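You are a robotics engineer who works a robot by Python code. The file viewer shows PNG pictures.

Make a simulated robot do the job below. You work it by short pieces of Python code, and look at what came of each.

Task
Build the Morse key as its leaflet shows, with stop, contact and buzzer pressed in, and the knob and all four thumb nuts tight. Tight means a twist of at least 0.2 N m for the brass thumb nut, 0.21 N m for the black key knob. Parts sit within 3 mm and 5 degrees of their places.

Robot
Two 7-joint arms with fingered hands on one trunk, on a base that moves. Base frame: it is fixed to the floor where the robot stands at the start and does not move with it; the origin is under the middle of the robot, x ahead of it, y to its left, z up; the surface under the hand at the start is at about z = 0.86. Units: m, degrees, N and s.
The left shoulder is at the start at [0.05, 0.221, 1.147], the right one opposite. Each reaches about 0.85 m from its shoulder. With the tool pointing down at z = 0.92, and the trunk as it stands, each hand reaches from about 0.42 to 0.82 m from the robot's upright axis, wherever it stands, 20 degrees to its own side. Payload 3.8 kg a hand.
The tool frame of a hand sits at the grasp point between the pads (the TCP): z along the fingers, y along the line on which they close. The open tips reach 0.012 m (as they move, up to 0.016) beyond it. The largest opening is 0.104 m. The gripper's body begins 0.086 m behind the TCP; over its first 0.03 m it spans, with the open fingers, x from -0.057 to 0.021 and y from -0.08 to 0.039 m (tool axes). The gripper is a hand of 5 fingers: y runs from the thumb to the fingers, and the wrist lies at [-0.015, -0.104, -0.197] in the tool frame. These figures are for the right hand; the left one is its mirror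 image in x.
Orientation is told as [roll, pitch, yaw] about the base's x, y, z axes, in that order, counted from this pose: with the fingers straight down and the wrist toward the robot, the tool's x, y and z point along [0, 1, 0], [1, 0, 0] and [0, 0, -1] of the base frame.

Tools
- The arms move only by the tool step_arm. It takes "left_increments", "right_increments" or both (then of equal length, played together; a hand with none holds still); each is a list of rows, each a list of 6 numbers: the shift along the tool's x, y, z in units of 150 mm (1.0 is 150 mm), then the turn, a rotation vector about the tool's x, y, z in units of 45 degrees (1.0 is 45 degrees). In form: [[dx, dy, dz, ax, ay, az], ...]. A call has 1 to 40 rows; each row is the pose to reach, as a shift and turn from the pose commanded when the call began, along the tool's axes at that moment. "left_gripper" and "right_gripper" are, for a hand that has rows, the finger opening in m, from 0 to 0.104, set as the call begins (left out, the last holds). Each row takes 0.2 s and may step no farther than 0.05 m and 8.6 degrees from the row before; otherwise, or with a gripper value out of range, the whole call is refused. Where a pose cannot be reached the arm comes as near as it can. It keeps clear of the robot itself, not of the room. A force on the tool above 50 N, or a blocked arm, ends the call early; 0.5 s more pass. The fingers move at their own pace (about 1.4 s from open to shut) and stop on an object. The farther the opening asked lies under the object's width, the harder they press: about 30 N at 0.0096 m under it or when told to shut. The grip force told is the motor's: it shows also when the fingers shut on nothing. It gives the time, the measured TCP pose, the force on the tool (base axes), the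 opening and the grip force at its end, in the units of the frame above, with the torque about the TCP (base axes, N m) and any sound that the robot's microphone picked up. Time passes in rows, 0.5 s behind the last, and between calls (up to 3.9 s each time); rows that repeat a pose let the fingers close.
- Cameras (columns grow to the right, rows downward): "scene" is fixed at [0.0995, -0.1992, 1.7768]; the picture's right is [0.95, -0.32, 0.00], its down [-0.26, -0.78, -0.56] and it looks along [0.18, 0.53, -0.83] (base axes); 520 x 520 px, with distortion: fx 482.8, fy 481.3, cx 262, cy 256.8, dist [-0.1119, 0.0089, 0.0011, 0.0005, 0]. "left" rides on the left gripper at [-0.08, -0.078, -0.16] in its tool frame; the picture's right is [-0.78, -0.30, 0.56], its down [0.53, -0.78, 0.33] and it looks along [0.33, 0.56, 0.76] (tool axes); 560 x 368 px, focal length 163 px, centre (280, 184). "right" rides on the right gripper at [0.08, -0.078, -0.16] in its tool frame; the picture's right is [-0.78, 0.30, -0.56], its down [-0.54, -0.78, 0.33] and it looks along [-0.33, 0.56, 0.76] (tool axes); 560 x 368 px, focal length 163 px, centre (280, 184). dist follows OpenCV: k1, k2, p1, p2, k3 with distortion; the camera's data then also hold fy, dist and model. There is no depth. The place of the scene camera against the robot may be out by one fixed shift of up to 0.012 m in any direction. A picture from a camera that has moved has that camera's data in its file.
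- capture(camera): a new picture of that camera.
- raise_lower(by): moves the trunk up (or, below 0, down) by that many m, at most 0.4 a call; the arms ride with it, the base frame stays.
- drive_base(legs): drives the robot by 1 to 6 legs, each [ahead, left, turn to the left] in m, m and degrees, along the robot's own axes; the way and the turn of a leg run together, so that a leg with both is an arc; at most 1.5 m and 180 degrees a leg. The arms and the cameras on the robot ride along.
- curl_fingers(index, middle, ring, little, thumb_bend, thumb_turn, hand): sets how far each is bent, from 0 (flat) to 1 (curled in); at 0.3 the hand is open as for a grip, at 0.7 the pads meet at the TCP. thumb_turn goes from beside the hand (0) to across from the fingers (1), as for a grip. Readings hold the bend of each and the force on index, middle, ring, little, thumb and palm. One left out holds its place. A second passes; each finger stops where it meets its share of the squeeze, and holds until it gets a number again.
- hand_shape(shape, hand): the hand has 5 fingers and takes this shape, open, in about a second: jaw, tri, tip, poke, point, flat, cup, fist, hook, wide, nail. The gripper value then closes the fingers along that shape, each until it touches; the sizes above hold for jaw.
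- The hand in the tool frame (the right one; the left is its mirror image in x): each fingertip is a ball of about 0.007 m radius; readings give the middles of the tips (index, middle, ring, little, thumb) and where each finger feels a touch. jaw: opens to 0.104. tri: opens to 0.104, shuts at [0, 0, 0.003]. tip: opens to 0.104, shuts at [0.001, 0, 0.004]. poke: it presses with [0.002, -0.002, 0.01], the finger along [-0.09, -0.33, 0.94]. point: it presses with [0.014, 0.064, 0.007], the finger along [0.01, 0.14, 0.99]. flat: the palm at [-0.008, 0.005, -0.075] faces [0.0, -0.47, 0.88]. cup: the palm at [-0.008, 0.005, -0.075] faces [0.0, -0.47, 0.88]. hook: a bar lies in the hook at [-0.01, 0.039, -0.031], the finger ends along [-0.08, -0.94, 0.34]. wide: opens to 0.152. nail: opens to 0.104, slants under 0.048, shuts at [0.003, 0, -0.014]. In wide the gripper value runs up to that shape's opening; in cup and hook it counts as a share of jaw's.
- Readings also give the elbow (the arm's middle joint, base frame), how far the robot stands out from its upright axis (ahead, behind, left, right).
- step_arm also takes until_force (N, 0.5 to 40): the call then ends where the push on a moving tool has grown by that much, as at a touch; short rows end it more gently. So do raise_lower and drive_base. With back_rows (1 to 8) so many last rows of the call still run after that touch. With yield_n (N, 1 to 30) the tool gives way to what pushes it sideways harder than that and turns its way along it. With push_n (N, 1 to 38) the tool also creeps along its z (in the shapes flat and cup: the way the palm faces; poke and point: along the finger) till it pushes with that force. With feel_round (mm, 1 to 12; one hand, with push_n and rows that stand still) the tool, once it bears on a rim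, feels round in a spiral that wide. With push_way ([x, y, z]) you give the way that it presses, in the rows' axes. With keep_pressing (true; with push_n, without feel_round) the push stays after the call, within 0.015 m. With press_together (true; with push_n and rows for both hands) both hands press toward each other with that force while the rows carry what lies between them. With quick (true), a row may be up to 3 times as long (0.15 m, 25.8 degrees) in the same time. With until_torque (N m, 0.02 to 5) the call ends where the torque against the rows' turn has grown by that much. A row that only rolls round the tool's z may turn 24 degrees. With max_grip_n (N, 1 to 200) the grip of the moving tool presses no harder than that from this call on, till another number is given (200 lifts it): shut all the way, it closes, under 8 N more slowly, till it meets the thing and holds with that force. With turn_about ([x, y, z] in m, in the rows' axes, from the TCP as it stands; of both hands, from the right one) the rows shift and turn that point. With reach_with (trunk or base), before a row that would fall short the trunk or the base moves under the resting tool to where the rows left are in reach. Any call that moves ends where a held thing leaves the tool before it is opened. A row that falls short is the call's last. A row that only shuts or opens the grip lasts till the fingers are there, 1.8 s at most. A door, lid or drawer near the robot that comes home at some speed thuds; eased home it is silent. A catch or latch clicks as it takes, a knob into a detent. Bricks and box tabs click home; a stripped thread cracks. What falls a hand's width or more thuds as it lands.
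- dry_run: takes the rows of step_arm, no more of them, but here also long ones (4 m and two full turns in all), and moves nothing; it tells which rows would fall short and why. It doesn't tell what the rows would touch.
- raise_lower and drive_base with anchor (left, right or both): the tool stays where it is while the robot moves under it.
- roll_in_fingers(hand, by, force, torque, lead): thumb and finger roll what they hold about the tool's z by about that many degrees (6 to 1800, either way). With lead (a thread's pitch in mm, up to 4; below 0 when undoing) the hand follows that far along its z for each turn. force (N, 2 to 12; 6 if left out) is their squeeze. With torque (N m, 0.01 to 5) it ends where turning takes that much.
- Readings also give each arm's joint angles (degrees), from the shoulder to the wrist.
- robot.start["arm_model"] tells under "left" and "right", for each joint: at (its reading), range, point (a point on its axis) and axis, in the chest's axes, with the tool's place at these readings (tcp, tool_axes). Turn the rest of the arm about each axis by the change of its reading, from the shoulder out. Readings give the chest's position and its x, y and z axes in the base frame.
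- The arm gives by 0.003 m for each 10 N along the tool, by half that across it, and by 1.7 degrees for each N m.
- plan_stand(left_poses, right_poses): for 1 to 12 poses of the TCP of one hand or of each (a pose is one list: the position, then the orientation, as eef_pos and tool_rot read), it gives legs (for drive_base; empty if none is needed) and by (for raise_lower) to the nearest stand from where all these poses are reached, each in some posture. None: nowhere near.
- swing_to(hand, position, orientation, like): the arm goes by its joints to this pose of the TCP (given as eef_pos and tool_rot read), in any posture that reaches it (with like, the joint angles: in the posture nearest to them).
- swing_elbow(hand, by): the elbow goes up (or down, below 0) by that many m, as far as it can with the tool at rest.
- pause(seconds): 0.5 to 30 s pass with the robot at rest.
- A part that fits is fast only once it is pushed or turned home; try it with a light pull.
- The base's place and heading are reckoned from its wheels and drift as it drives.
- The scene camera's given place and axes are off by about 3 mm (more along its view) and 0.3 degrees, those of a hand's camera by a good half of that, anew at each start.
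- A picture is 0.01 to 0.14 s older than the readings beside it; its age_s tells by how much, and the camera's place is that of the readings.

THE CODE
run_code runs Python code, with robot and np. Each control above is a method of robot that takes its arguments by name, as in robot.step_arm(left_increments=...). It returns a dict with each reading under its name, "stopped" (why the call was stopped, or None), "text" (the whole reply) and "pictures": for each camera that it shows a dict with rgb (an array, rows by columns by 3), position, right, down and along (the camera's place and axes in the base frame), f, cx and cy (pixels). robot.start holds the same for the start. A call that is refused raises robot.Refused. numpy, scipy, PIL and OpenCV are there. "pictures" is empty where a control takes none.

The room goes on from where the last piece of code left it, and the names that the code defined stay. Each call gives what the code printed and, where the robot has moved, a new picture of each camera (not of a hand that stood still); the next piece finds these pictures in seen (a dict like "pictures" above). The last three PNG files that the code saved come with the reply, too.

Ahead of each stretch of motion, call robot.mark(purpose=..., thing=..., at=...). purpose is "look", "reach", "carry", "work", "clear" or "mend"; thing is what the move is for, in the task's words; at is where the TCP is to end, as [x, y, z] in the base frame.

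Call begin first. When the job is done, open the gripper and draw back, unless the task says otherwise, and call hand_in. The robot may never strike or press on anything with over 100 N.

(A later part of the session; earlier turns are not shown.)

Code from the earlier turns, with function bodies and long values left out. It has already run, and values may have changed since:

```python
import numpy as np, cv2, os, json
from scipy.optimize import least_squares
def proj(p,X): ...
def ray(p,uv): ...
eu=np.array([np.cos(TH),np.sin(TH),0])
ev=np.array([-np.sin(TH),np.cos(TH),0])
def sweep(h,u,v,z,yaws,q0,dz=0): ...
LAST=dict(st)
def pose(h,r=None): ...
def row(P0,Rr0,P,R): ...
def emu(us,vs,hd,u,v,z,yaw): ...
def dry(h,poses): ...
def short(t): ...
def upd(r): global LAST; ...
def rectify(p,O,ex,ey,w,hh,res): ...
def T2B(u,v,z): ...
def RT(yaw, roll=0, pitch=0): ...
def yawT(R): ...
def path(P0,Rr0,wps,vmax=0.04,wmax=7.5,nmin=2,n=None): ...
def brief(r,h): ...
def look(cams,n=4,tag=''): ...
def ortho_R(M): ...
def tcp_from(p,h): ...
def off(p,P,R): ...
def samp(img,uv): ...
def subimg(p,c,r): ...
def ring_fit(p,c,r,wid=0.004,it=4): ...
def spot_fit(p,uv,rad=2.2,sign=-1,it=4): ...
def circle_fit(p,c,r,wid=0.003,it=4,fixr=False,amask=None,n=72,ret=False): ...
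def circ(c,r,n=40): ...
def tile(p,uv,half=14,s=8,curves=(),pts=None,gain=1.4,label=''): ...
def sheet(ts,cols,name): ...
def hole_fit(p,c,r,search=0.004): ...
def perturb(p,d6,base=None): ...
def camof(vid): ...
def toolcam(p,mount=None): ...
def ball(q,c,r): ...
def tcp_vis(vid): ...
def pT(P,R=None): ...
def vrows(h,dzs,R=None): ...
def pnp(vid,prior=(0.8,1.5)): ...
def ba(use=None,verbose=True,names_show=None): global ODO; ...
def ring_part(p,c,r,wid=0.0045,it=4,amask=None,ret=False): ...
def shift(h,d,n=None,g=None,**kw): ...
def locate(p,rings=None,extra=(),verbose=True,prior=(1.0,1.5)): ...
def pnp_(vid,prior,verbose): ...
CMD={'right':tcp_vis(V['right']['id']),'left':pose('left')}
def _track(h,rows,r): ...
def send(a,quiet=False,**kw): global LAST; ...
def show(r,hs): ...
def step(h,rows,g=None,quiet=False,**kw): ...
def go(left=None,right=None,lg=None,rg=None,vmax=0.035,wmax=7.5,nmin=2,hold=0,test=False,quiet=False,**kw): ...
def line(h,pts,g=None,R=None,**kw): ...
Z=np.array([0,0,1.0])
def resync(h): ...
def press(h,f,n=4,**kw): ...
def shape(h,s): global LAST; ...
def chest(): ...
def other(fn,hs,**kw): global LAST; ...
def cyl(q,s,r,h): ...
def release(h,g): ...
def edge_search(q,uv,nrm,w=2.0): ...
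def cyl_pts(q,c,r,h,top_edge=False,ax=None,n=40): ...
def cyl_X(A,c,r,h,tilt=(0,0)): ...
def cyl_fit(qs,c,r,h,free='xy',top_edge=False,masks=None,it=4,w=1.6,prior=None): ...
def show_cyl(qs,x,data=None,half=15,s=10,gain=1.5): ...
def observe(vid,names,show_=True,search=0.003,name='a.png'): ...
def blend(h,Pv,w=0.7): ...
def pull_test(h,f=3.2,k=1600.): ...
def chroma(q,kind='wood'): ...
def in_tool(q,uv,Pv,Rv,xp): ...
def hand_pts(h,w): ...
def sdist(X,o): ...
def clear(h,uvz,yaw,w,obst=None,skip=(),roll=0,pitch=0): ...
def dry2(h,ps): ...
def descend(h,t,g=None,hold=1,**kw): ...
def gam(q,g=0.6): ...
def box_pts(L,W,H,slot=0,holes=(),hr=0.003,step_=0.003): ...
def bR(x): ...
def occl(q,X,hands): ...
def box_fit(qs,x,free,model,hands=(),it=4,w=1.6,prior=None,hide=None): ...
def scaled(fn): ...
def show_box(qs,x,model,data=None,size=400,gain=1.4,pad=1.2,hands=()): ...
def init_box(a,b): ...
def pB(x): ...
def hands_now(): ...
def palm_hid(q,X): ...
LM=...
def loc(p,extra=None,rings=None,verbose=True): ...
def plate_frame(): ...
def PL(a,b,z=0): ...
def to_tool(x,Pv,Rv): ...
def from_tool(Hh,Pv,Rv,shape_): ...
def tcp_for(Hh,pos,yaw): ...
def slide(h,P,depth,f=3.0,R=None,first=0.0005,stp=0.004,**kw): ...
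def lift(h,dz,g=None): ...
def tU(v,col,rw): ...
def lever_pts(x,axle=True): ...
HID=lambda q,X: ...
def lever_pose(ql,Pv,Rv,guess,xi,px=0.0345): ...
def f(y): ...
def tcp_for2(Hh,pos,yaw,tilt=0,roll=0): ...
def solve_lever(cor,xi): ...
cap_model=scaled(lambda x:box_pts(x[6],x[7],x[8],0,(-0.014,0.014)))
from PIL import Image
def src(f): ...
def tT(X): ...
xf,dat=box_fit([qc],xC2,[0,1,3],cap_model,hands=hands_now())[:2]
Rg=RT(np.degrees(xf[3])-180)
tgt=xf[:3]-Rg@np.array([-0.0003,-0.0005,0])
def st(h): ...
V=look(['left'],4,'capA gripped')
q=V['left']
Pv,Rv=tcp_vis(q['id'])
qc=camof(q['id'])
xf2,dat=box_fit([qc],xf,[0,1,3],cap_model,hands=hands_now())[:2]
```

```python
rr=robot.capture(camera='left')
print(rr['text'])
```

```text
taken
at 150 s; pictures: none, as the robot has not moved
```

```python
r=step('left',[[0]*6],g=0.0,max_grip_n=14)
print(st('left'))
```

```text
left uvz=[0.4074 0.4376 0.8875] rot=[   0.5   -0.2 -142.8] F=[-0.2, 0.7, 1.9] Tq=[0.01, 0.01, -0.04] w=0.0383 grip=13.6 ff=[10.4, 0.1, 0.0, 0.0, 10.7, 0.0] q= [78, 61, -91, 75, 118, -93, -124]
   t 151.0 stopped: None {'left_mean force': [-0.17, -0.27, 0.56], 'left_touch': [[0.0002, 0.0194, 0.0055], None, None, None, [-0.0001, -0.0238, 0.0048]], 'right_mean force': [0.18, 0.02, 0.11]} []
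   meas-cmd mm [-0.1 -0.3  0.5]
{'left_wrist_force': [-0.2, 0.7, 1.9], 'left_width': 0.0383, 'left_gripper_force': 13.6, 'left_finger forces': [10.4, 0.1, 0.0, 0.0, 10.7, 0.0], 'left_fingertips': [[-0.0005, 0.0236, 0.0044], [0.0075, -0.0036, -0.0497], [0.0251, -0.0066, -0.059], [0.0359, -0.0068, -0.0649], [0.0004, -0.0282, 0.0027]], 'left_touch': [[0.0002, 0.0194, 0.0055], None, None, None, [-0.0001, -0.0238, 0.0048]]}
at 151 s; pictures: scene, left
```

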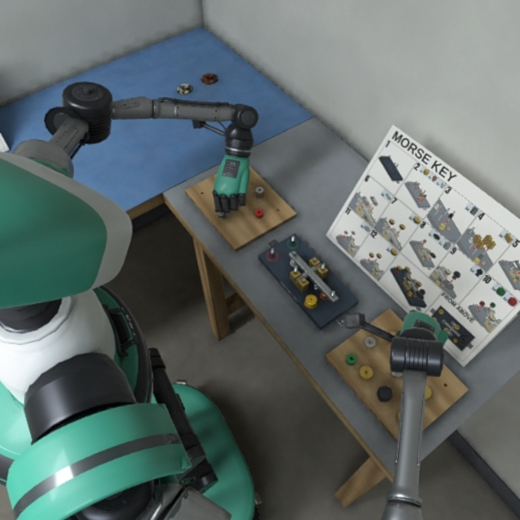

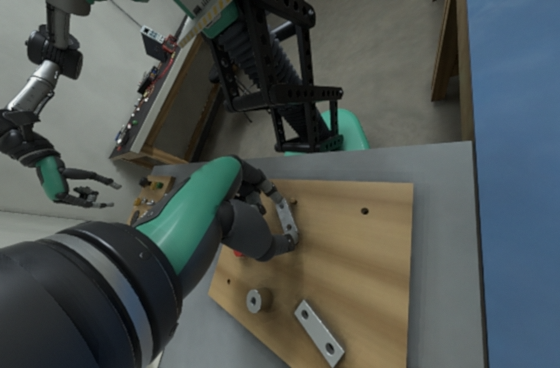

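```python
FAR=PL(0.026,0,0.0); print(tT(FAR))
robot.mark(purpose='carry',thing='cap',at=list(FAR+Z*0.04))
P0=CMD['left'][0]
r=line('left',[P0+Z*d for d in (0.003,0.009,0.017,0.026,0.032)])
print(st('left'))
V=look(['left'],6,'capA lifted'); q=V['left']; loc(q); Pv,Rv=tcp_vis(q['id']); print('vis',pT(Pv,Rv))
qc=camof(q['id'])
xg=xf.copy(); xg[:3]=Pv+Rv@np.array([0,-0.002,0.005])
xf3,dat=box_fit([qc],xg,[0,1,3],cap_model,hands=hands_now())[:2]
print(tT(xf3[:3]),np.degrees(xf3[3]),to_tool(xf3,Pv,Rv)[0])
show_box([qc],xf3,cap_model,dat)
```

```text
[0.46978595 0.17165442 0.87870703]
left uvz=[0.407  0.4379 0.9183] rot=[   0.5   -0.2 -142.8] F=[-0.5, 0.0, 0.8] Tq=[0.01, 0.03, 0.04] w=0.0286 grip=13.6 ff=[7.3, 0.0, 0.0, 0.0, 7.3, 0.0] q= [80, 62, -89, 78, 118, -96, -121]
   t 152.5 stopped: None {'left_touch': [[0.0043, 0.0197, 0.0111], None, None, None, [0.0048, -0.024, 0.0108]]} []
   meas-cmd mm [-0.5 -0.1 -0.7]
{'left_wrist_force': [-0.5, 0.0, 0.8], 'left_width': 0.0286, 'left_gripper_force': 13.6, 'left_finger forces': [7.3, 0.0, 0.0, 0.0, 7.3, 0.0], 'left_fingertips': [[0.0003, 0.0192, 0.0031], [0.0084, -0.0026, -0.0562], [0.0247, -0.005, -0.0626], [0.0366, -0.0072, -0.0693], [0.0005, -0.0217, 0.0018]], 'left_touch': [[0.0043, 0.0197, 0.0111], None, None, None, [0.0048, -0.024, 0.0108]]}
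loc 106 left [-0.1 -0.7 -0.1  0.2  0.6  1.7] {'weight': 0.08, 'capB1': 0.08, 'capB2': 0.07}
vis ([0.4076, 0.438, 0.9187], [0.48, -0.23, -142.73])
[0.40793602 0.44012776 0.91368576] 38.40060162734964 [-0.00158468 -0.00155629  0.00498852]
at 152 s; pictures: scene, left
```

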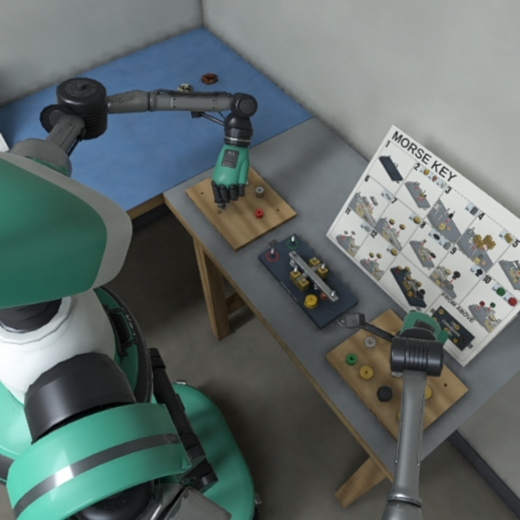

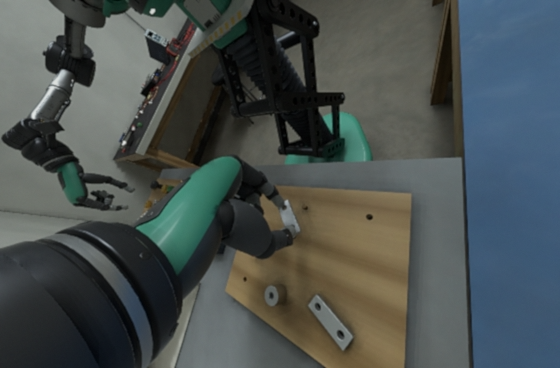

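```python
sheet([tile(qc,np.ravel(proj(qc,xf3[:3])),half=36,s=10,gain=1.3)],1,'a.png')
```

```text
at 152 s; pictures: a.png
```

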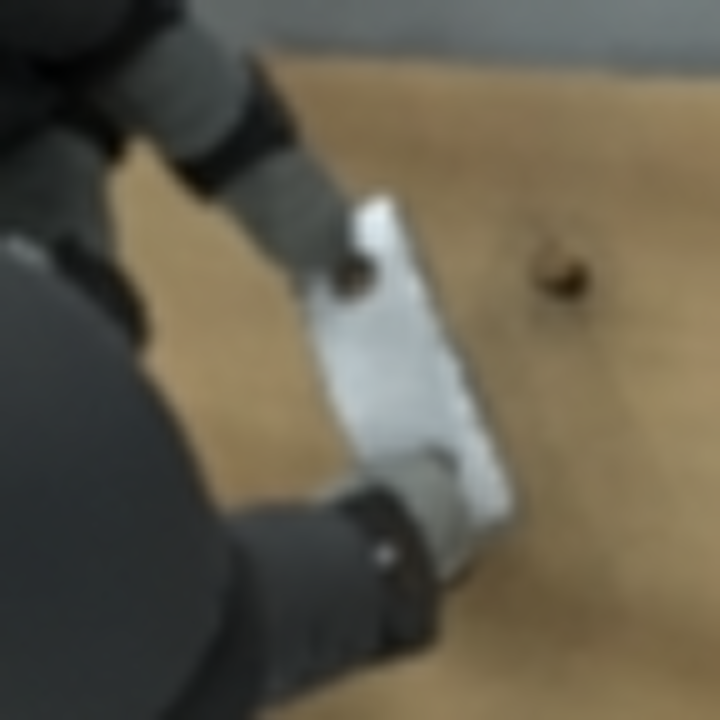

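```python
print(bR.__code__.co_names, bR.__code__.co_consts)
best=[]
for z0 in (0.008,0.011):
  for t1 in (-25,0,25):
    for idx in (4,5):
        xg=xf.copy(); xg[:3]=Pv+Rv@np.array([0.0,-0.002,z0]); xg[idx]=np.radians(t1); xg[8]=0.003
        try:
            o=box_fit([qc],xg,[0,1,2,3,4,5],cap_model,hands=hands_now(),w=2.0,it=5)
            Hh=to_tool(o[0],Pv,Rv)
            print(z0,t1,idx,np.round(Hh[0]*1000,1),np.round(np.degrees(o[0][3:6]),1),o[2:] if len(o)>2 else '')
        except Exception as e: print('fail',e)
```

```text
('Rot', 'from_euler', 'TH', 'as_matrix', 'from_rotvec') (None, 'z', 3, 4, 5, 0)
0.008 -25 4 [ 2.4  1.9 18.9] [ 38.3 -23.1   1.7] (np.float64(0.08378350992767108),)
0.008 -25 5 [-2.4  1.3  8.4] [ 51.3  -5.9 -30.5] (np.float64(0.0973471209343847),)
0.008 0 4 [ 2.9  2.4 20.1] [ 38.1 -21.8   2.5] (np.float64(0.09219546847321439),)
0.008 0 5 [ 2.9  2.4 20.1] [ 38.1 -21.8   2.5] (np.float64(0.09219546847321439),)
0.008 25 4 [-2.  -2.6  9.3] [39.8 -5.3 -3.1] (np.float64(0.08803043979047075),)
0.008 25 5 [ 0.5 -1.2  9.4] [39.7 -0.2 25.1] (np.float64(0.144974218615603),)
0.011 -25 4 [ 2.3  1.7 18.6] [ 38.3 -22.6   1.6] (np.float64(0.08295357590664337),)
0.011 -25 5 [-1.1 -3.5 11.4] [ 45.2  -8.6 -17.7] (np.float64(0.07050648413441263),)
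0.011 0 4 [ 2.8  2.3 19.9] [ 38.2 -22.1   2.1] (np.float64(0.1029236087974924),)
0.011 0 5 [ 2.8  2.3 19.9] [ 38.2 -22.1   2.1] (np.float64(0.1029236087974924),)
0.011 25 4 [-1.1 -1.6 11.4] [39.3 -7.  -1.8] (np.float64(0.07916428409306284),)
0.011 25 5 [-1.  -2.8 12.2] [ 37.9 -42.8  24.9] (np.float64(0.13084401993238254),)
at 152 s; pictures: none, as the robot has not moved
```

```python
c0=np.ravel(proj(qc,xf3[:3])); x0,y0=int(round(c0[0]))-36,int(round(c0[1]))-36
def pix(X,Y,s=10): return np.array([x0+(X+0.5)/s-0.5,y0+(Y+0.5)/s-0.5])
def on_tool_plane(qc,uv,Pv,Rv,ax,val):
    d=np.ravel(ray(qc,uv)); o=Rv.T@(np.array(qc['position'])-Pv); d=Rv.T@d
    return o+d*(val-o[ax])/d[ax]
for nm,XY,y in (('hole',(352,272),0.012),('farR',(385,194),0.020),('nearR',(514,515),-0.0242)):
    print(nm,np.round(on_tool_plane(qc,pix(*XY),Pv,Rv,1,y)*1000,1), np.round(on_tool_plane(qc,pix(*XY),Pv,Rv,2,0.009)*1000,1))
for nm,XY in (('L1',(303,290)),('L2',(358,455))):
    for z in (0.009,0.012,0.015):
        print(nm,z,np.round(on_tool_plane(qc,pix(*XY),Pv,Rv,2,z)*1000,1))
```

```text
hole [-1.6 12.   9.9] [-2.1 11.5  9. ]
farR [-9.  20.  11.8] [-10.1  18.4   9. ]
nearR [ -9.4 -24.2  11.7] [-10.5 -25.1   9. ]
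L1 0.009 [ 5.3 13.1  9. ]
L1 0.012 [ 6.9 14.7 12. ]
L1 0.015 [ 8.4 16.3 15. ]
L2 0.009 [ 5.5 -9.8  9. ]
L2 0.012 [ 7.1 -8.6 12. ]
L2 0.015 [ 8.6 -7.4 15. ]
at 152 s; pictures: none, as the robot has not moved
```

```python
CMD['left']=(Pv,CMD['left'][1])
Rp=RT(-90)
hov=FAR.copy(); hov[2]=0.955; hov=hov-Rp@np.array([-0.001,-0.002,0])
r=go(left=[(T2B(0.410,0.43,0.972),RT(-138)),(T2B(0.465,0.21,0.975),RT(-94)),(hov,Rp)],vmax=0.028,wmax=6,hold=1)
print(st('left'))
V=look(['scene','left','right'],6,'capA over far block')
ql,qr=V['left'],V['right']; loc(ql); loc(qr)
Pv,Rv=tcp_vis(ql['id']); print('vis',pT(Pv,Rv))
ql,qr=camof(ql['id']),camof(qr['id'])
c=Pv+Rv@np.array([-0.001,-0.002,0.0105])
sheet([tile(q_,np.ravel(proj(q_,c)),half=40,s=8,gain=1.4) for q_ in (ql,qr)],2,'a.png')
```

```text
left uvz=[0.4724 0.1678 0.9562] rot=[  0.1  -0.6 -89.8] F=[-0.9, 0.0, 0.1] Tq=[0.01, -0.02, 0.04] w=0.0272 grip=13.9 ff=[9.2, 0.0, 0.0, 0.1, 9.3, 0.1] q= [86, 42, -91, 86, 112, -56, -48]
   t 155.9 stopped: None {'left_touch': [[0.0052, 0.0198, 0.0094], None, None, None, [0.0047, -0.0241, 0.0108]]} []
   meas-cmd mm [ 1.6 -1.8  1.2]
{'left_wrist_force': [-0.9, 0.0, 0.1], 'left_width': 0.0272, 'left_gripper_force': 13.9, 'left_finger forces': [9.2, 0.0, 0.0, 0.1, 9.3, 0.1], 'left_fingertips': [[0.0007, 0.0182, 0.0031], [0.0076, -0.0031, -0.0582], [0.0257, -0.0036, -0.065], [0.0358, -0.0063, -0.0696], [0.0002, -0.0222, 0.0035]], 'left_touch': [[0.0052, 0.0198, 0.0094], None, None, None, [0.0047, -0.0241, 0.0108]]}
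loc 108 left [ 0.7  1.2 -1.2 -0.  -0.6 -0.8] {'ring_green': 0.2, 'ring_red': 0.04, 'buzzP': 0.08, 'nutA': 0.1, 'nutB': 0.08, 'washA': 0.24, 'green': 0.33}
loc 109 right [-0.  -0.8  0.1  0.5 -1.1 -0.4] {'ring_green': 0.03, 'ring_red': 0.06, 'buzzP': 0.08, 'nutA': 0.05, 'nutB': 0.12, 'nutD': 0.02, 'washA': 0.04, 'green': 0.02}
vis ([0.4733, 0.1682, 0.9568], [0.12, -0.53, -89.81])
at 156 s; pictures: scene, left, a.png
```

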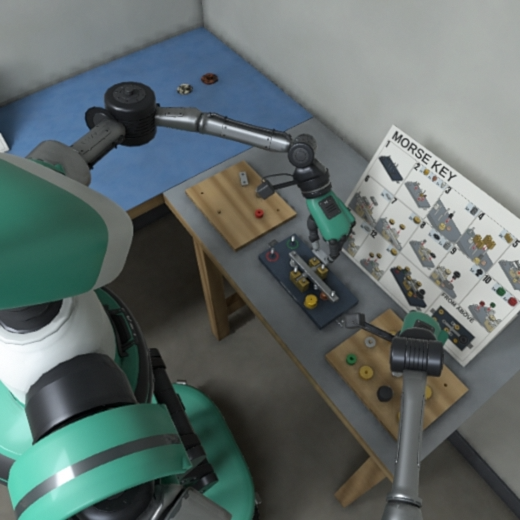

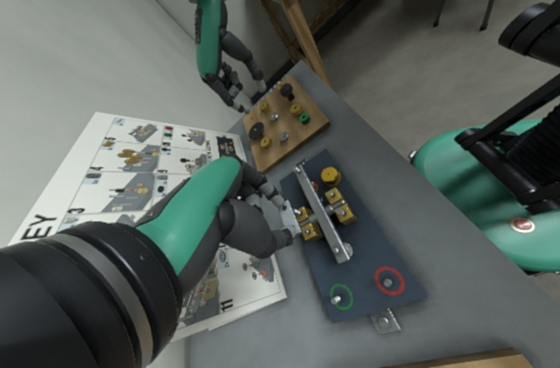

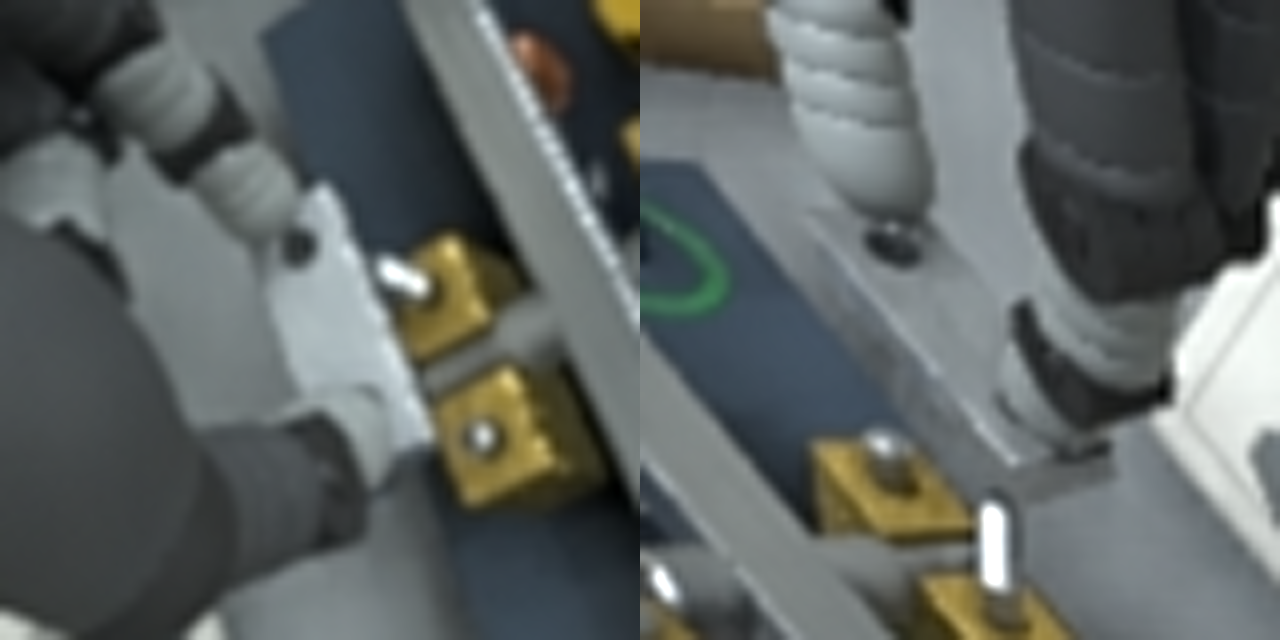

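```python
xg=xf.copy(); xg[:3]=Pv+Rv@np.array([-0.001,-0.002,0.0100]); xg[3]=np.radians(90); xg[4:6]=0; xg[8]=0.007
HN=hands_now()
def tpix(q_,c,half,s,X,Y):
    c0=np.ravel(proj(q_,c)); return np.array([int(round(c0[0]))-half+(X+0.5)/s-0.5,int(round(c0[1]))-half+(Y+0.5)/s-0.5])
cen=Pv+Rv@np.array([-0.001,-0.002,0.0105])
obs=[(ql,(298,247),(-0.014,0,0)),(ql,(327,183),(-0.0222,0.008,0)),(ql,(434,440),(0.0222,0.008,0)),
     (qr,(893-640,245),(0.014,0,0)),(qr,(1018-640,466),(-0.0222,0.008,0)),(qr,(1112-640,440),(-0.0222,-0.008,0))]
def res(d):
    x=xg.copy(); x[:6]+=d
    out=[]
    for q_,XY,l in obs:
        out+=list(np.ravel(proj(q_,x[:3]+bR(x)@np.array(l)))-tpix(q_,cen,40,8,*XY))
    return np.array(out)
s_=least_squares(res,np.zeros(6),x_scale=[1e-3]*3+[0.02]*3); print(np.round(s_.fun,2))
x1=xg.copy(); x1[:6]+=s_.x
print(tT(x1[:3]),np.degrees(x1[3:6]),to_tool(x1,Pv,Rv)[0])
o=box_fit([ql,qr],x1,[0,1,2,3,4,5,8],cap_model,hands=HN,w=1.3)
x2=o[0]; print(tT(x2[:3]),np.degrees(x2[3:6]),x2[6:],to_tool(x2,Pv,Rv)[0],o[2])
show_box([ql,qr],x2,cap_model,o[1],size=640)
```

```text
[-0.2   0.27 -0.49  0.17 -0.31 -0.21 -0.2   0.22 -0.69  0.35  0.04 -0.11]
[0.47235937 0.17056555 0.94572754] [ 92.05459892 -14.39618532   0.45855996] [-0.00090947 -0.00244856  0.01100466]
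[0.47174135 0.17052085 0.94617951] [ 91.67252867 -18.44801948   0.65607707] [0.0443579  0.01606627 0.00730414] [-0.00152671 -0.00240169  0.01055184] 0.11549644444326815
at 156 s; pictures: none, as the robot has not moved
```

```python
def box_edges(x):
    L,W,H=x[6:9]; R=bR(x); C=lambda a,b,c: x[:3]+R@np.array([a*L/2,b*W/2,-c*H])
    E=[]
    for c in (0,1): E.append(np.array([C(-1,-1,c),C(1,-1,c),C(1,1,c),C(-1,1,c),C(-1,-1,c)]))
    for a_ in (-1,1):
        for b_ in (-1,1): E.append(np.array([C(a_,b_,0),C(a_,b_,1)]))
    th=np.linspace(0,2*np.pi,24)
    for a_ in (-0.014,0.014): E.append(x[:3]+(R@np.c_[a_+0.003*np.cos(th),0.003*np.sin(th),0*th].T).T)
    return E
from PIL import ImageDraw
def tile2(q_,c,half,s,curves=(),gain=1.4,col=(255,0,0),gm=1.0):
    c0=np.ravel(proj(q_,c)); x0,y0=int(round(c0[0]))-half,int(round(c0[1]))-half
    a_=np.clip(255*(np.clip(q_['rgb'],0,255)/255.)**gm*gain,0,255).astype(np.uint8)
    im=Image.fromarray(a_).crop((x0,y0,x0+2*half,y0+2*half)).resize((2*half*s,2*half*s),Image.BICUBIC)
    d=ImageDraw.Draw(im)
    for cv in curves:
        uv=np.atleast_2d(proj(q_,np.array(cv))); d.line([((u_-x0+0.5)*s-0.5,(v_-y0+0.5)*s-0.5) for u_,v_ in uv],fill=col,width=1)
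    return im
def sheet2(ims,cols,name):
    w_,h_=max(i.size[0] for i in ims),max(i.size[1] for i in ims); rows_=-(-len(ims)//cols)
    S=Image.new('RGB',(w_*cols,h_*rows_))
    for i,im in enumerate(ims): S.paste(im,(w_*(i%cols),h_*(i//cols)))
    S.save(name)
sheet2([tile2(q_,cen,32,10,box_edges(x2)) for q_ in (ql,qr)]+[tile2(q_,cen,32,10,gain=1.6) for q_ in (ql,qr)],2,'a.png')
print(bR(x2), Rv)
```

```text
[[-0.32996321 -0.8942968  -0.30225404]
 [ 0.94392671 -0.31638697 -0.09434855]
 [-0.01125363 -0.31643721  0.9485467 ]] [[ 0.95165976  0.30711677  0.00479476]
 [ 0.3071473  -0.95162703 -0.00815664]
 [ 0.00205778  0.00923504 -0.99995524]]
at 156 s; pictures: a.png
```

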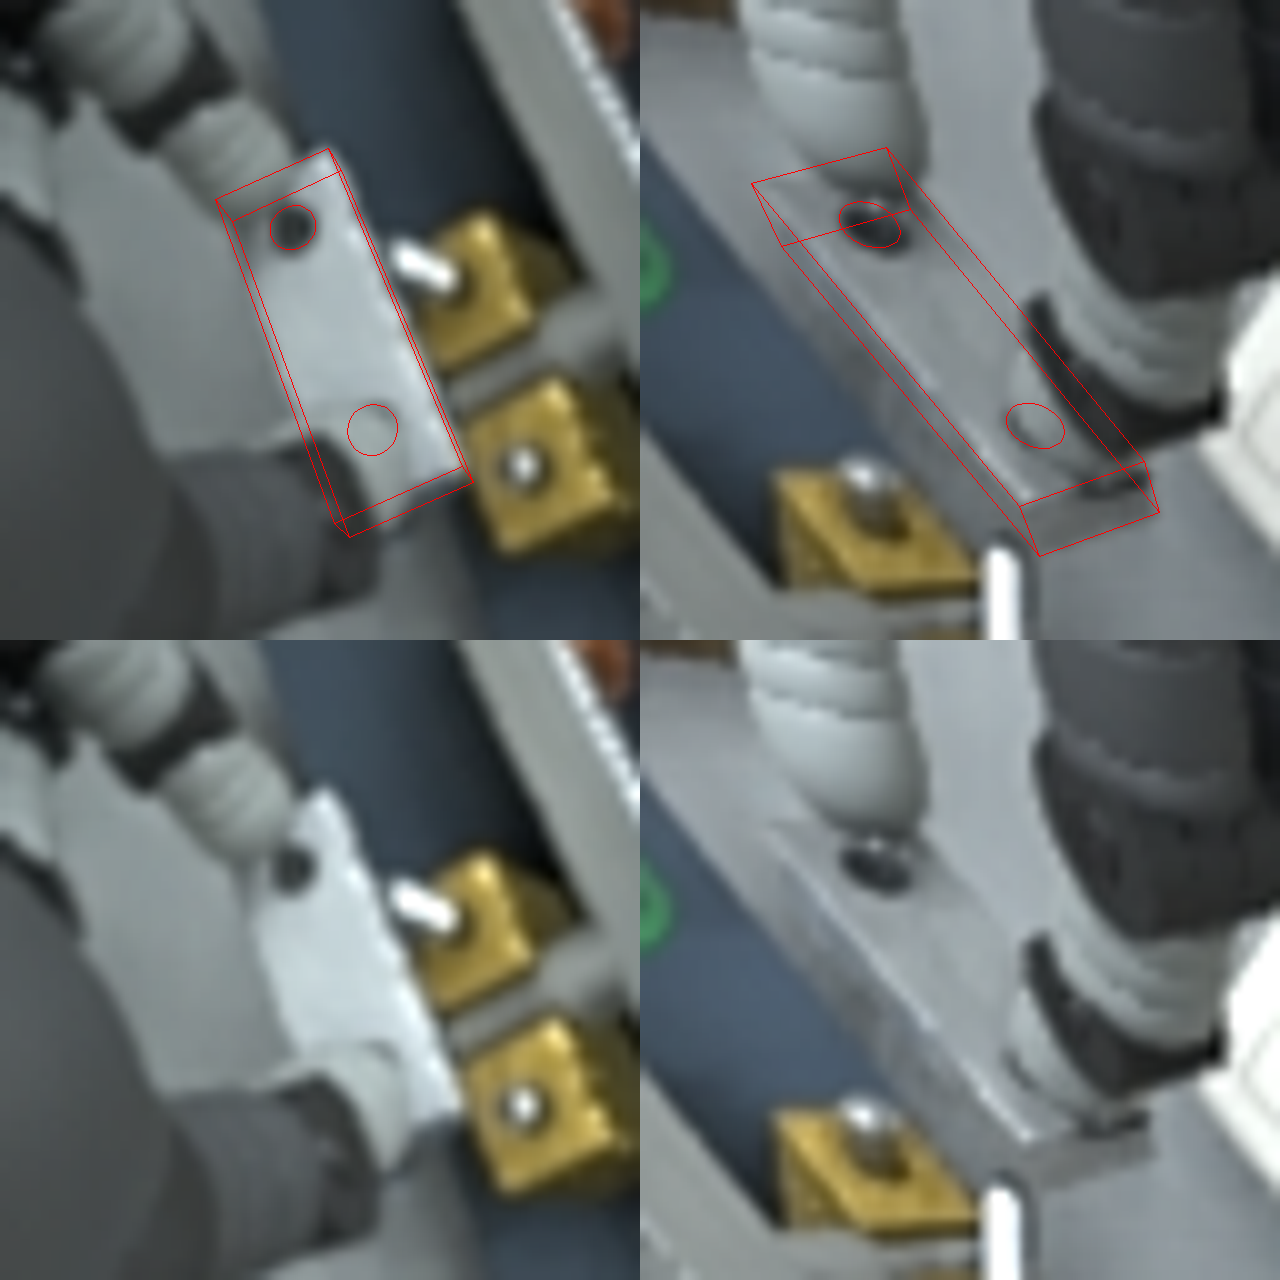

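```python
obs=[(ql,(293,228),(-0.014,0,0)),(ql,(327,148),(-0.0222,0.008,0)),(ql,(463,471),(0.0222,0.008,0)),
     (qr,(236,228),(0.014,0,0)),(qr,(390,502),(-0.0222,0.008,0)),(qr,(508,466),(-0.0222,-0.008,0)),(qr,(123,178),(0.0222,0.008,0)),
     (qr,(513,519),(-0.0222,-0.008,-1)),(qr,(398,553),(-0.0222,0.008,-1))]
def res(d):
    x=xg.copy(); x[:6]+=d[:6]
    out=[]
    for q_,XY,l in obs:
        l=np.array(l,float); 
        if l[2]==-1: l[2]=-(0.007+d[6])
        out+=list(np.ravel(proj(q_,x[:3]+bR(x)@l))-tpix(q_,cen,32,10,*XY))
    return np.array(out)
s_=least_squares(res,np.zeros(7),x_scale=[1e-3]*3+[0.02]*3+[1e-3]); print(np.round(s_.fun,2))
x1=xg.copy(); x1[:6]+=s_.x[:6]; x1[8]=0.007+s_.x[6]
print(tT(x1[:3]),np.degrees(x1[3:6]),x1[8],to_tool(x1,Pv,Rv)[0])
J=s_.jac; print('sd',np.sqrt(np.diag(np.linalg.inv(J.T@J)))*0.35*np.array([1e3]*3+[57.3]*3+[1e3]))
def post_curves(c,z0,z1,r=0.0025):
    th=np.linspace(0,2*np.pi,20); return [np.c_[c[0]+r*np.cos(th),c[1]+r*np.sin(th),0*th+z] for z in (z0,z1)]
pc=post_curves(PL(0.026,-0.014),0.906,0.9285)+post_curves(PL(0.026,0.014),0.906,0.9125)
sheet2([tile2(q_,cen-Z*0.008,36,9,box_edges(x1)+pc) for q_ in (ql,qr)],2,'a.png')
```

```text
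[-0.21  0.24 -0.21  0.12 -0.55 -0.08  0.02  0.03 -0.78  0.07  0.07  0.19
 -0.61  0.32  0.63 -0.12 -0.1   0.02]
[0.47236586 0.17057863 0.94586081] [ 91.2445682  -13.98480539   0.86854375] 0.0070048257623353755 [-0.00090266 -0.00246038  0.0108713 ]
sd [0.14806268 0.21736703 0.23930518 0.44115122 1.485488   0.57211715
 0.4329539 ]
at 156 s; pictures: a.png
```

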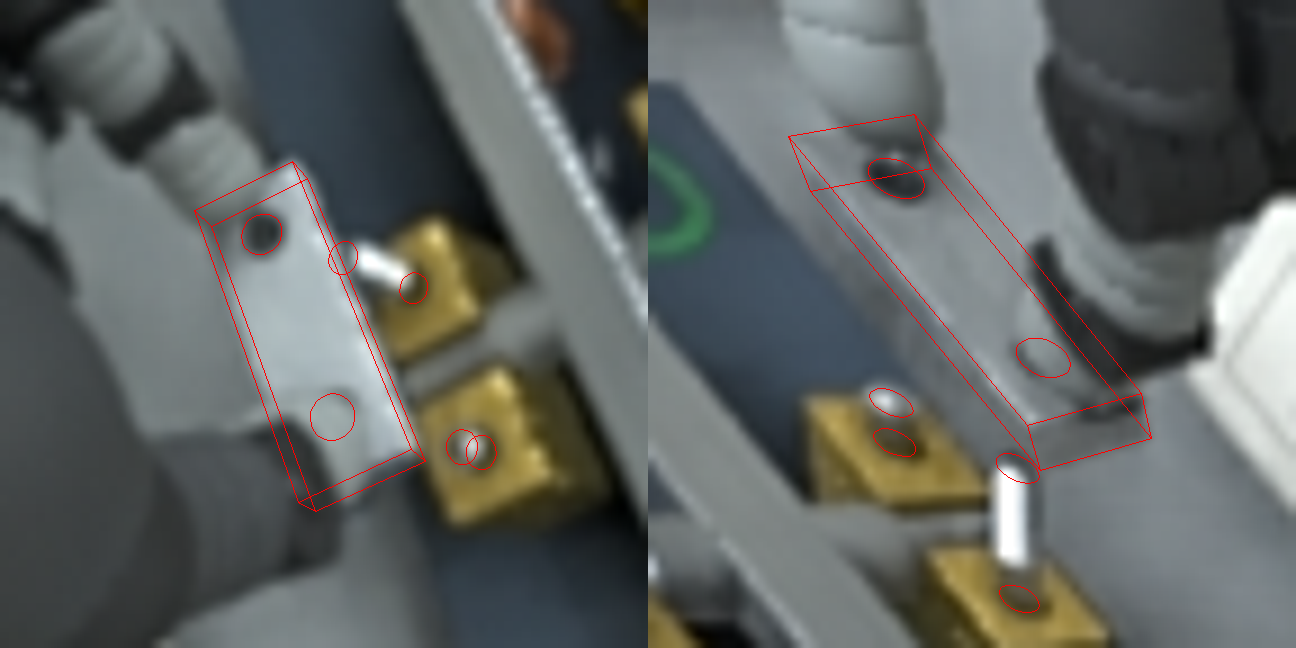

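```python
HC=to_tool(x1,Pv,Rv)
pos=FAR.copy(); pos[2]=0.9385
Pt,Rt=tcp_for(HC,pos,np.radians(90))
print(pT(Pt,Rt))
xchk=from_tool(HC,Pt,Rt,x1[6:]); print(tT(xchk[:3]),np.degrees(xchk[3:6]))
assert abs(np.degrees(xchk[3])-90)<1
# keep the commanded-to-seen offset of the arm
CMD['left']=(Pv,Rv)
r=go(left=[(Pt,Rt)],vmax=0.006,wmax=4,hold=1)
print(st('left'))
V=look(['left','right'],6,'capA level')
ql,qr=V['left'],V['right']; loc(ql); loc(qr)
Pv,Rv=tcp_vis(ql['id']); print('vis',pT(Pv,Rv))
ql,qr=camof(ql['id']),camof(qr['id'])
xn=from_tool(HC,Pv,Rv,x1[6:]); cen=xn[:3].copy(); print(tT(xn[:3]),np.degrees(xn[3:6]))
sheet2([tile2(q_,cen,32,10,box_edges(xn)+pc) for q_ in (ql,qr)]+[tile2(q_,cen,32,10,gain=1.6) for q_ in (ql,qr)],2,'a.png')
```

```text
([0.4732, 0.1691, 0.9488], [-13.88, 0.09, -91.0])
[0.46978595 0.17165442 0.9385    ] [90.  0. -0.]
left uvz=[0.4728 0.1704 0.9476] rot=[-13.6   0.3 -91. ] F=[0.1, 0.1, 0.1] Tq=[0.0, 0.01, -0.02] w=0.0272 grip=14.2 ff=[9.2, 0.0, 0.0, 0.0, 9.2, 0.0] q= [84, 34, -89, 69, 121, -69, -53]
   t 157.4 stopped: None {'left_touch': [[0.0047, 0.0201, 0.0111], None, None, None, [0.0051, -0.024, 0.0106]]} []
   meas-cmd mm [-0.4  1.3 -1.2]
{'left_wrist_force': [0.1, 0.1, 0.1], 'left_width': 0.0272, 'left_gripper_force': 14.2, 'left_finger forces': [9.2, 0.0, 0.0, 0.0, 9.2, 0.0], 'left_fingertips': [[0.0007, 0.0182, 0.0031], [0.0076, -0.0031, -0.0582], [0.0257, -0.0036, -0.065], [0.0358, -0.0063, -0.0696], [0.0002, -0.0222, 0.0035]], 'left_touch': [[0.0047, 0.0201, 0.0111], None, None, None, [0.0051, -0.024, 0.0106]]}
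loc 110 left [1.  0.  0.9 0.9 0.  0.6] {'ring_green': 0.01, 'ring_red': 0.03, 'buzzP': 0.21, 'nutA': 0.08, 'nutB': 0.12, 'washA': 0.44, 'green': 0.09}
loc 111 right [-0.1 -0.9  0.1  0.4 -0.7 -0.6] {'ring_green': 0.03, 'ring_red': 0.05, 'buzzP': 0.06, 'nutA': 0.04, 'nutB': 0.15, 'nutD': 0.05, 'washA': 0.05, 'green': 0.01}
vis ([0.4733, 0.1708, 0.9482], [-13.62, 0.32, -90.84])
[0.4699342  0.17339587 0.93787038] [90.15947787 -0.26846197 -0.22548741]
at 157 s; pictures: scene, left, a.png
```

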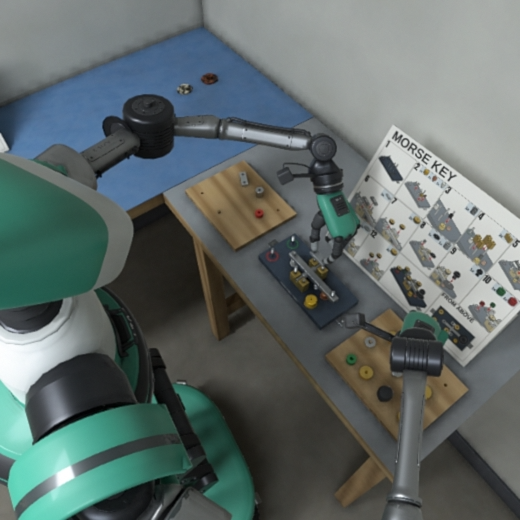

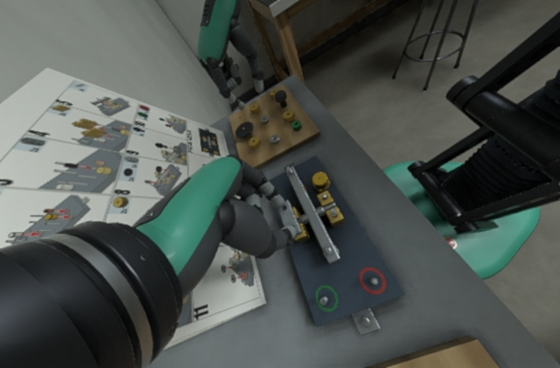

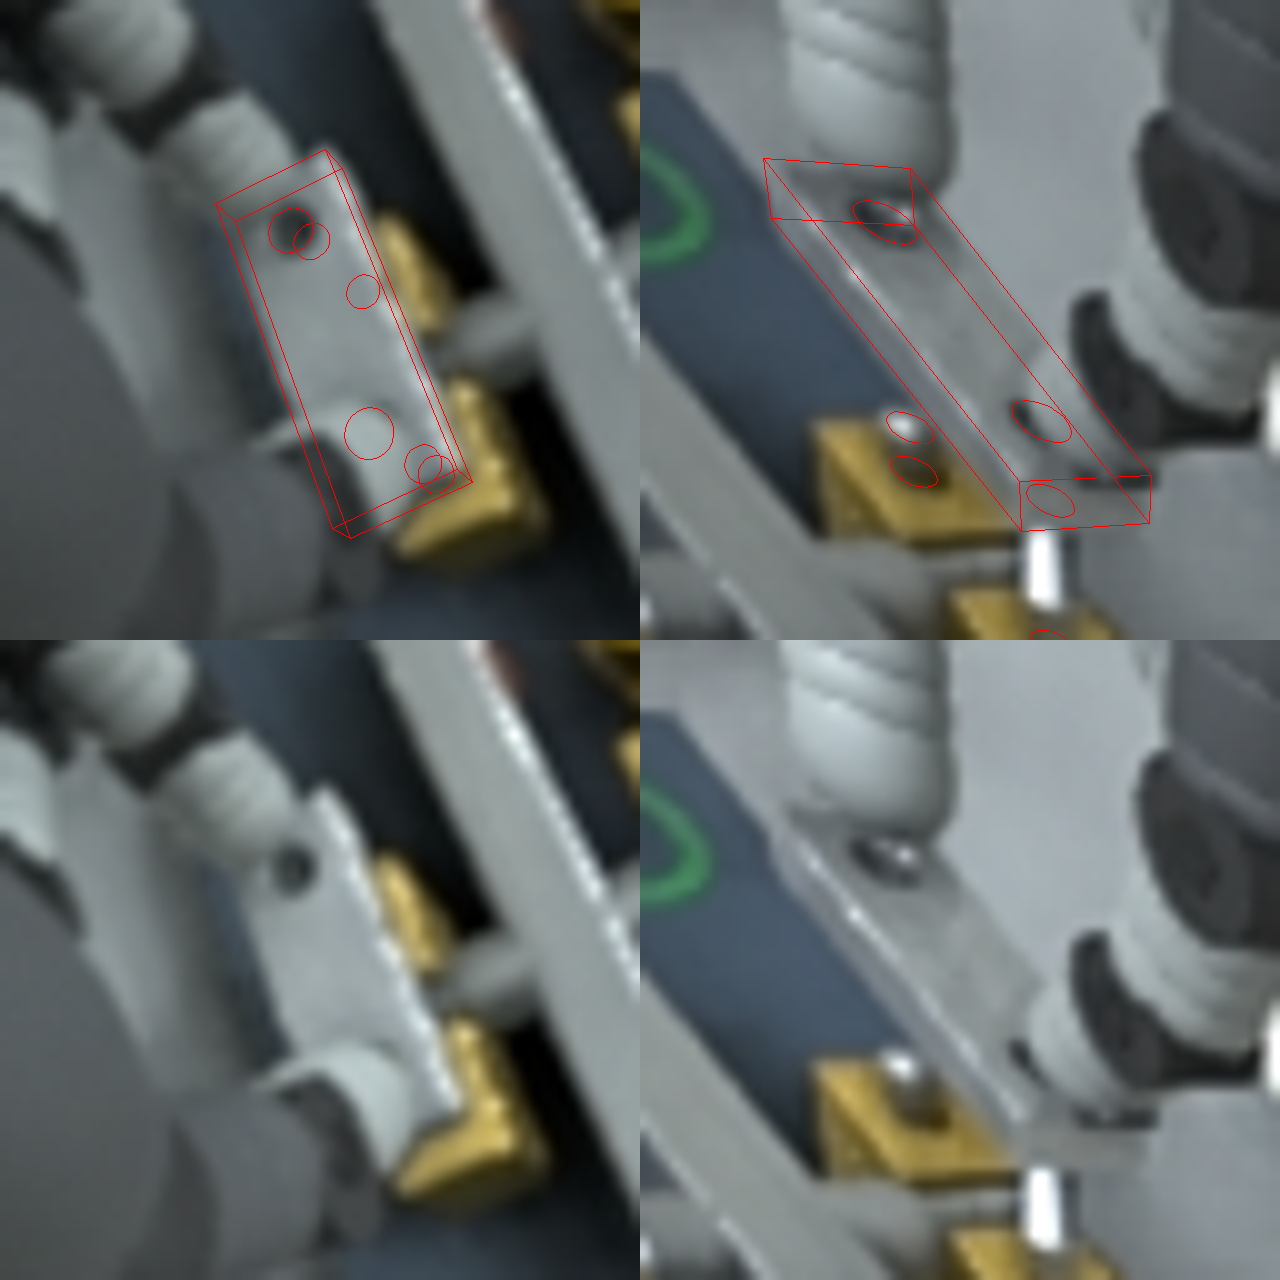

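```python
dxy=FAR-xn[:3]; dxy[2]=0
CMD['left']=(Pv,CMD['left'][1])
r=slide('left',Pv+dxy,0.0105,f=1.8,stp=0.003)
print(st('left'))
def two(tag,n=6):
    global V,ql,qr,Pv,Rv
    V=look(['left','right'],n,tag)
    loc(V['left']); loc(V['right'])
    ql,qr=camof(V['left']['id']),camof(V['right']['id'])
    return ql,qr
two('capA on post')
Pv,Rv=tcp_vis(V['left']['id']); print('vis',pT(Pv,Rv))
xn=from_tool(HC,Pv,Rv,x1[6:]); cen=xn[:3].copy(); print(tT(xn[:3]),np.degrees(xn[3:6]))
sheet2([tile2(q_,cen,32,10,box_edges(xn)+pc) for q_ in (ql,qr)]+[tile2(q_,cen,32,10,gain=1.6) for q_ in (ql,qr)],2,'a.png')
```

```text
left uvz=[0.4718 0.1693 0.9378] rot=[-13.5   0.4 -91. ] F=[0.0, 0.1, 0.0] Tq=[0.0, 0.0, -0.03] w=0.0273 grip=14.3 ff=[9.2, 0.0, 0.0, 0.1, 9.4, 0.0] q= [83, 34, -90, 68, 122, -68, -54]
   t 158.8 stopped: None {'left_touch': [[0.0059, 0.0195, 0.0099], None, None, None, [0.005, -0.0246, 0.0106]]} []
   meas-cmd mm [-1.4  0.2  0.1]
{'left_wrist_force': [0.0, 0.1, 0.0], 'left_width': 0.0273, 'left_gripper_force': 14.3, 'left_finger forces': [9.2, 0.0, 0.0, 0.1, 9.4, 0.0], 'left_fingertips': [[0.0007, 0.0182, 0.0031], [0.0076, -0.0031, -0.0582], [0.0257, -0.0036, -0.065], [0.0358, -0.0063, -0.0696], [0.0002, -0.0222, 0.0035]], 'left_touch': [[0.0059, 0.0195, 0.0099], None, None, None, [0.005, -0.0246, 0.0106]]}
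loc 112 left [0.5 0.4 0.3 0.8 0.2 1.2] {'ring_green': 0.05, 'ring_red': 0.05, 'buzzP': 0.11, 'nutA': 0.02, 'nutB': 0.14, 'washA': 0.59, 'washB': 0.33, 'green': 0.46}
loc 113 right [-0.1 -0.9  0.2  0.4 -1.1 -0.2] {'ring_green': 0.07, 'ring_red': 0.25, 'buzzP': 0.11, 'nutA': 0.06, 'nutB': 0.13, 'nutD': 0.07, 'washA': 0.05, 'green': 0.03}
vis ([0.4725, 0.1683, 0.9386], [-13.51, 0.39, -90.96])
[0.46913254 0.17087766 0.92821293] [90.04582128 -0.37050702 -0.2931813 ]
at 159 s; pictures: scene, left, a.png
```

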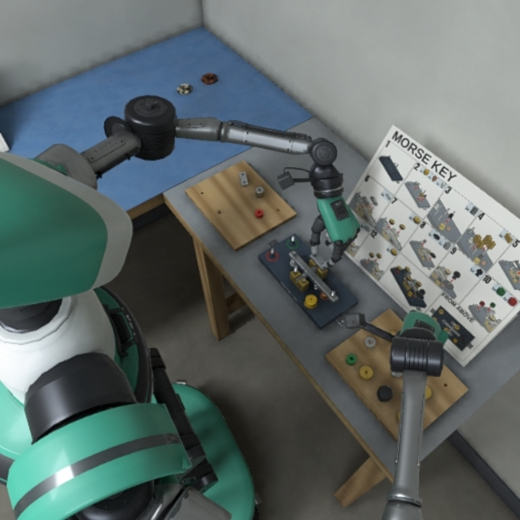

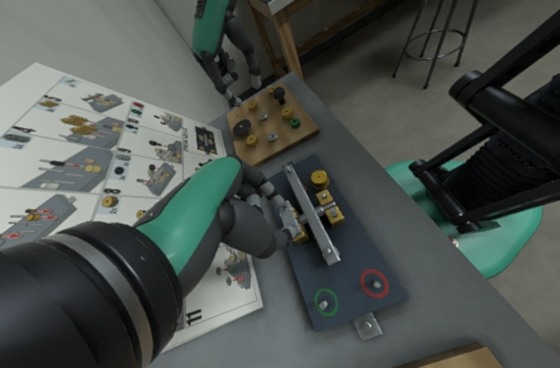

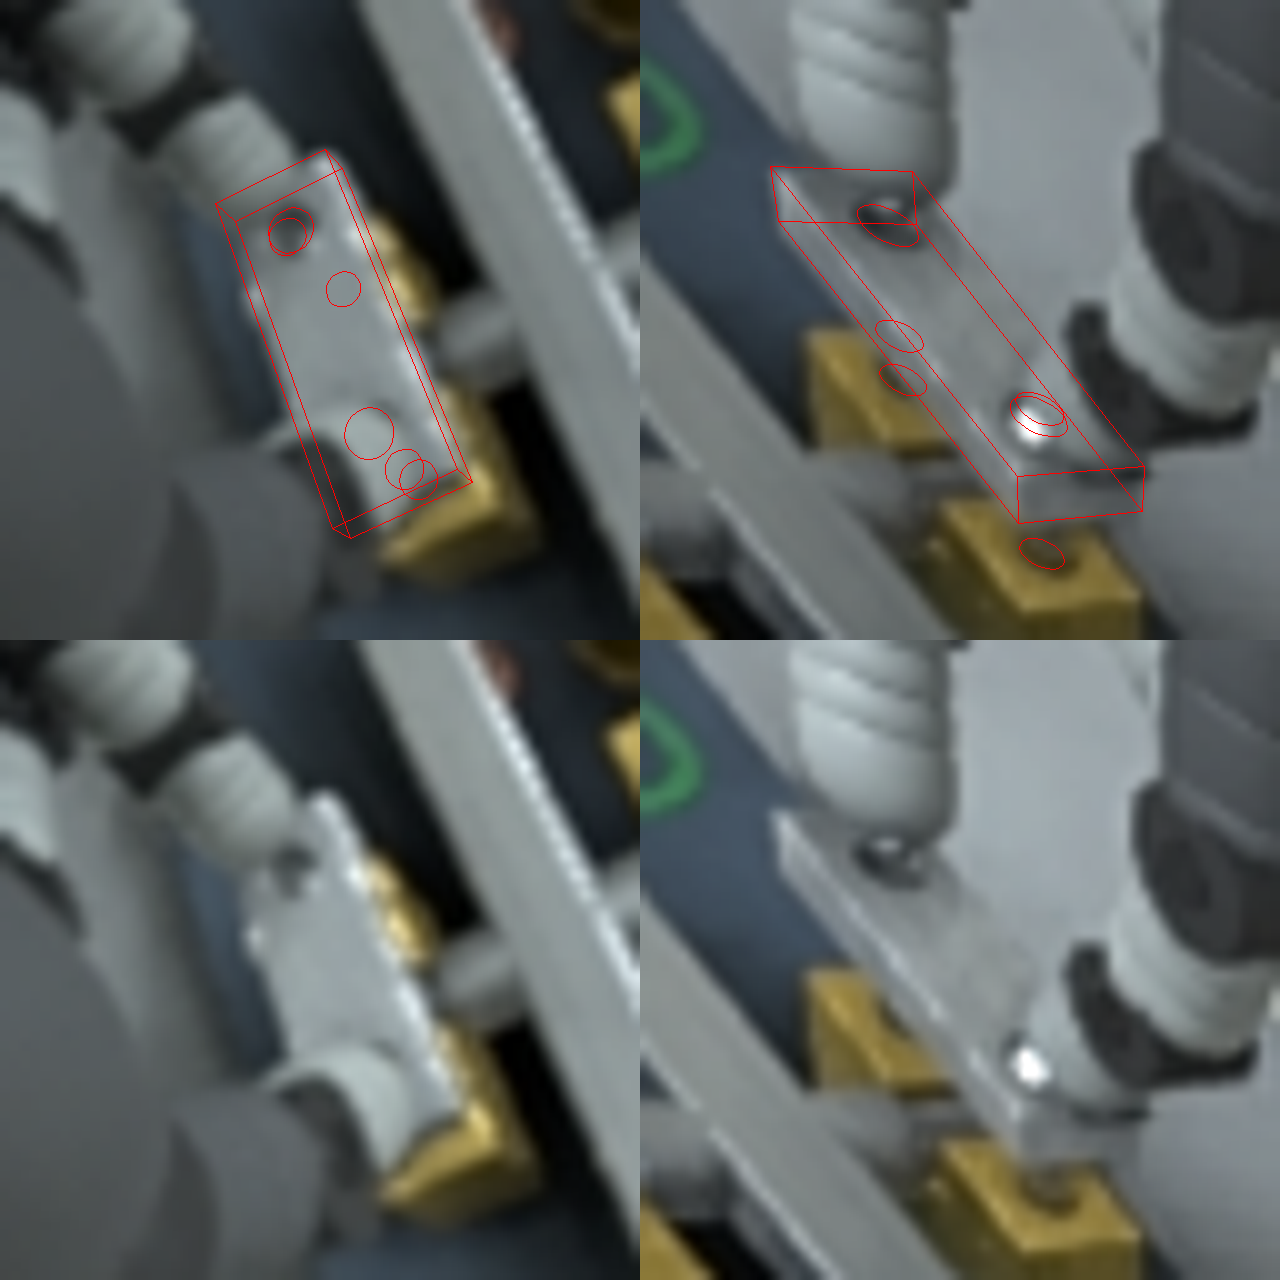

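```python
P0=CMD['left'][0]+0.0005*eu+0.0005*ev
r=slide('left',P0,0.003,f=1.5,stp=0.0015)
r=step('left',[[0]*6],g=0.048)
two('capA released')
Pv,Rv=tcp_vis(V['left']['id']); print('vis',pT(Pv,Rv)); print(st('left'))
xs_=xn.copy(); xs_[:3]=FAR; xs_[2]=0.913; xs_[3]=np.pi/2; xs_[4:6]=0
cen=xs_[:3]+Z*0.005
sheet2([tile2(q_,cen,32,10,box_edges(xs_)+pc) for q_ in (ql,qr)]+[tile2(q_,cen,32,10,gain=1.6) for q_ in (ql,qr)],2,'a.png')
```

```text
left uvz=[0.4731 0.17   0.9364] rot=[-13.6   0.4 -90.9] F=[1.0, 0.2, 1.3] Tq=[-0.02, 0.0, 0.01] w=0.0273 grip=13.9 ff=[10.5, 0.0, 0.0, 0.0, 9.3, 0.0] q= [83, 34, -90, 68, 122, -68, -54]
   t 160.3 stopped: stopped in row 3 (left hand): the force on the tool changed by as much as was asked; the commanded pose now lies on the row's line, as far along as the tool got {'left_touch': [[0.0034, 0.0189, 0.0109], None, None, None, [0.0058, -0.0249, 0.011]]} []
   meas-cmd mm [-0.6  0.4  0. ]
left uvz=[0.4731 0.1702 0.936 ] rot=[-13.6   0.5 -90.8] F=[0.6, 0.3, 0.2] Tq=[0.01, -0.01, 0.0] w=0.0479 grip=0.1 ff=[0.0, 0.1, 0.1, 0.0, 0.0, 0.1] q= [83, 34, -90, 68, 122, -68, -54]
   t 161.6 stopped: None {'left_mean force': [0.05, -0.12, 0.59], 'right_mean force': [-0.11, 0.16, -0.03]} []
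   meas-cmd mm [-0.6  0.6 -0.4]
loc 114 left [ 1.4 -0.8 -0.2 -0.5  2.5  0.4] {'ring_green': 0.1, 'ring_red': 0.04, 'buzzP': 0.19, 'nutA': 0.06, 'nutB': 0.13, 'washA': 0.57, 'washB': 0.66, 'green': 0.16}
loc 115 right [-0.  -0.8  0.2  0.3 -1.1 -0.1] {'ring_green': 0.06, 'ring_red': 0.2, 'buzzP': 0.12, 'nutA': 0.1, 'nutB': 0.11, 'nutD': 0.03, 'washA': 0.02, 'green': 0.11}
vis ([0.4732, 0.1697, 0.9361], [-13.53, 0.39, -90.91])
{'left_wrist_force': [0.6, 0.3, 0.2], 'left_width': 0.0479, 'left_gripper_force': 0.1, 'left_finger forces': [0.0, 0.1, 0.1, 0.0, 0.0, 0.1], 'left_fingertips': [[0.0003, 0.0319, 0.0037], [0.0095, -0.0048, -0.0469], [0.0252, -0.0071, -0.0557], [0.0364, -0.0082, -0.0613], [-0.0008, -0.0319, 0.0032]]}
at 162 s; pictures: scene, left, a.png
```

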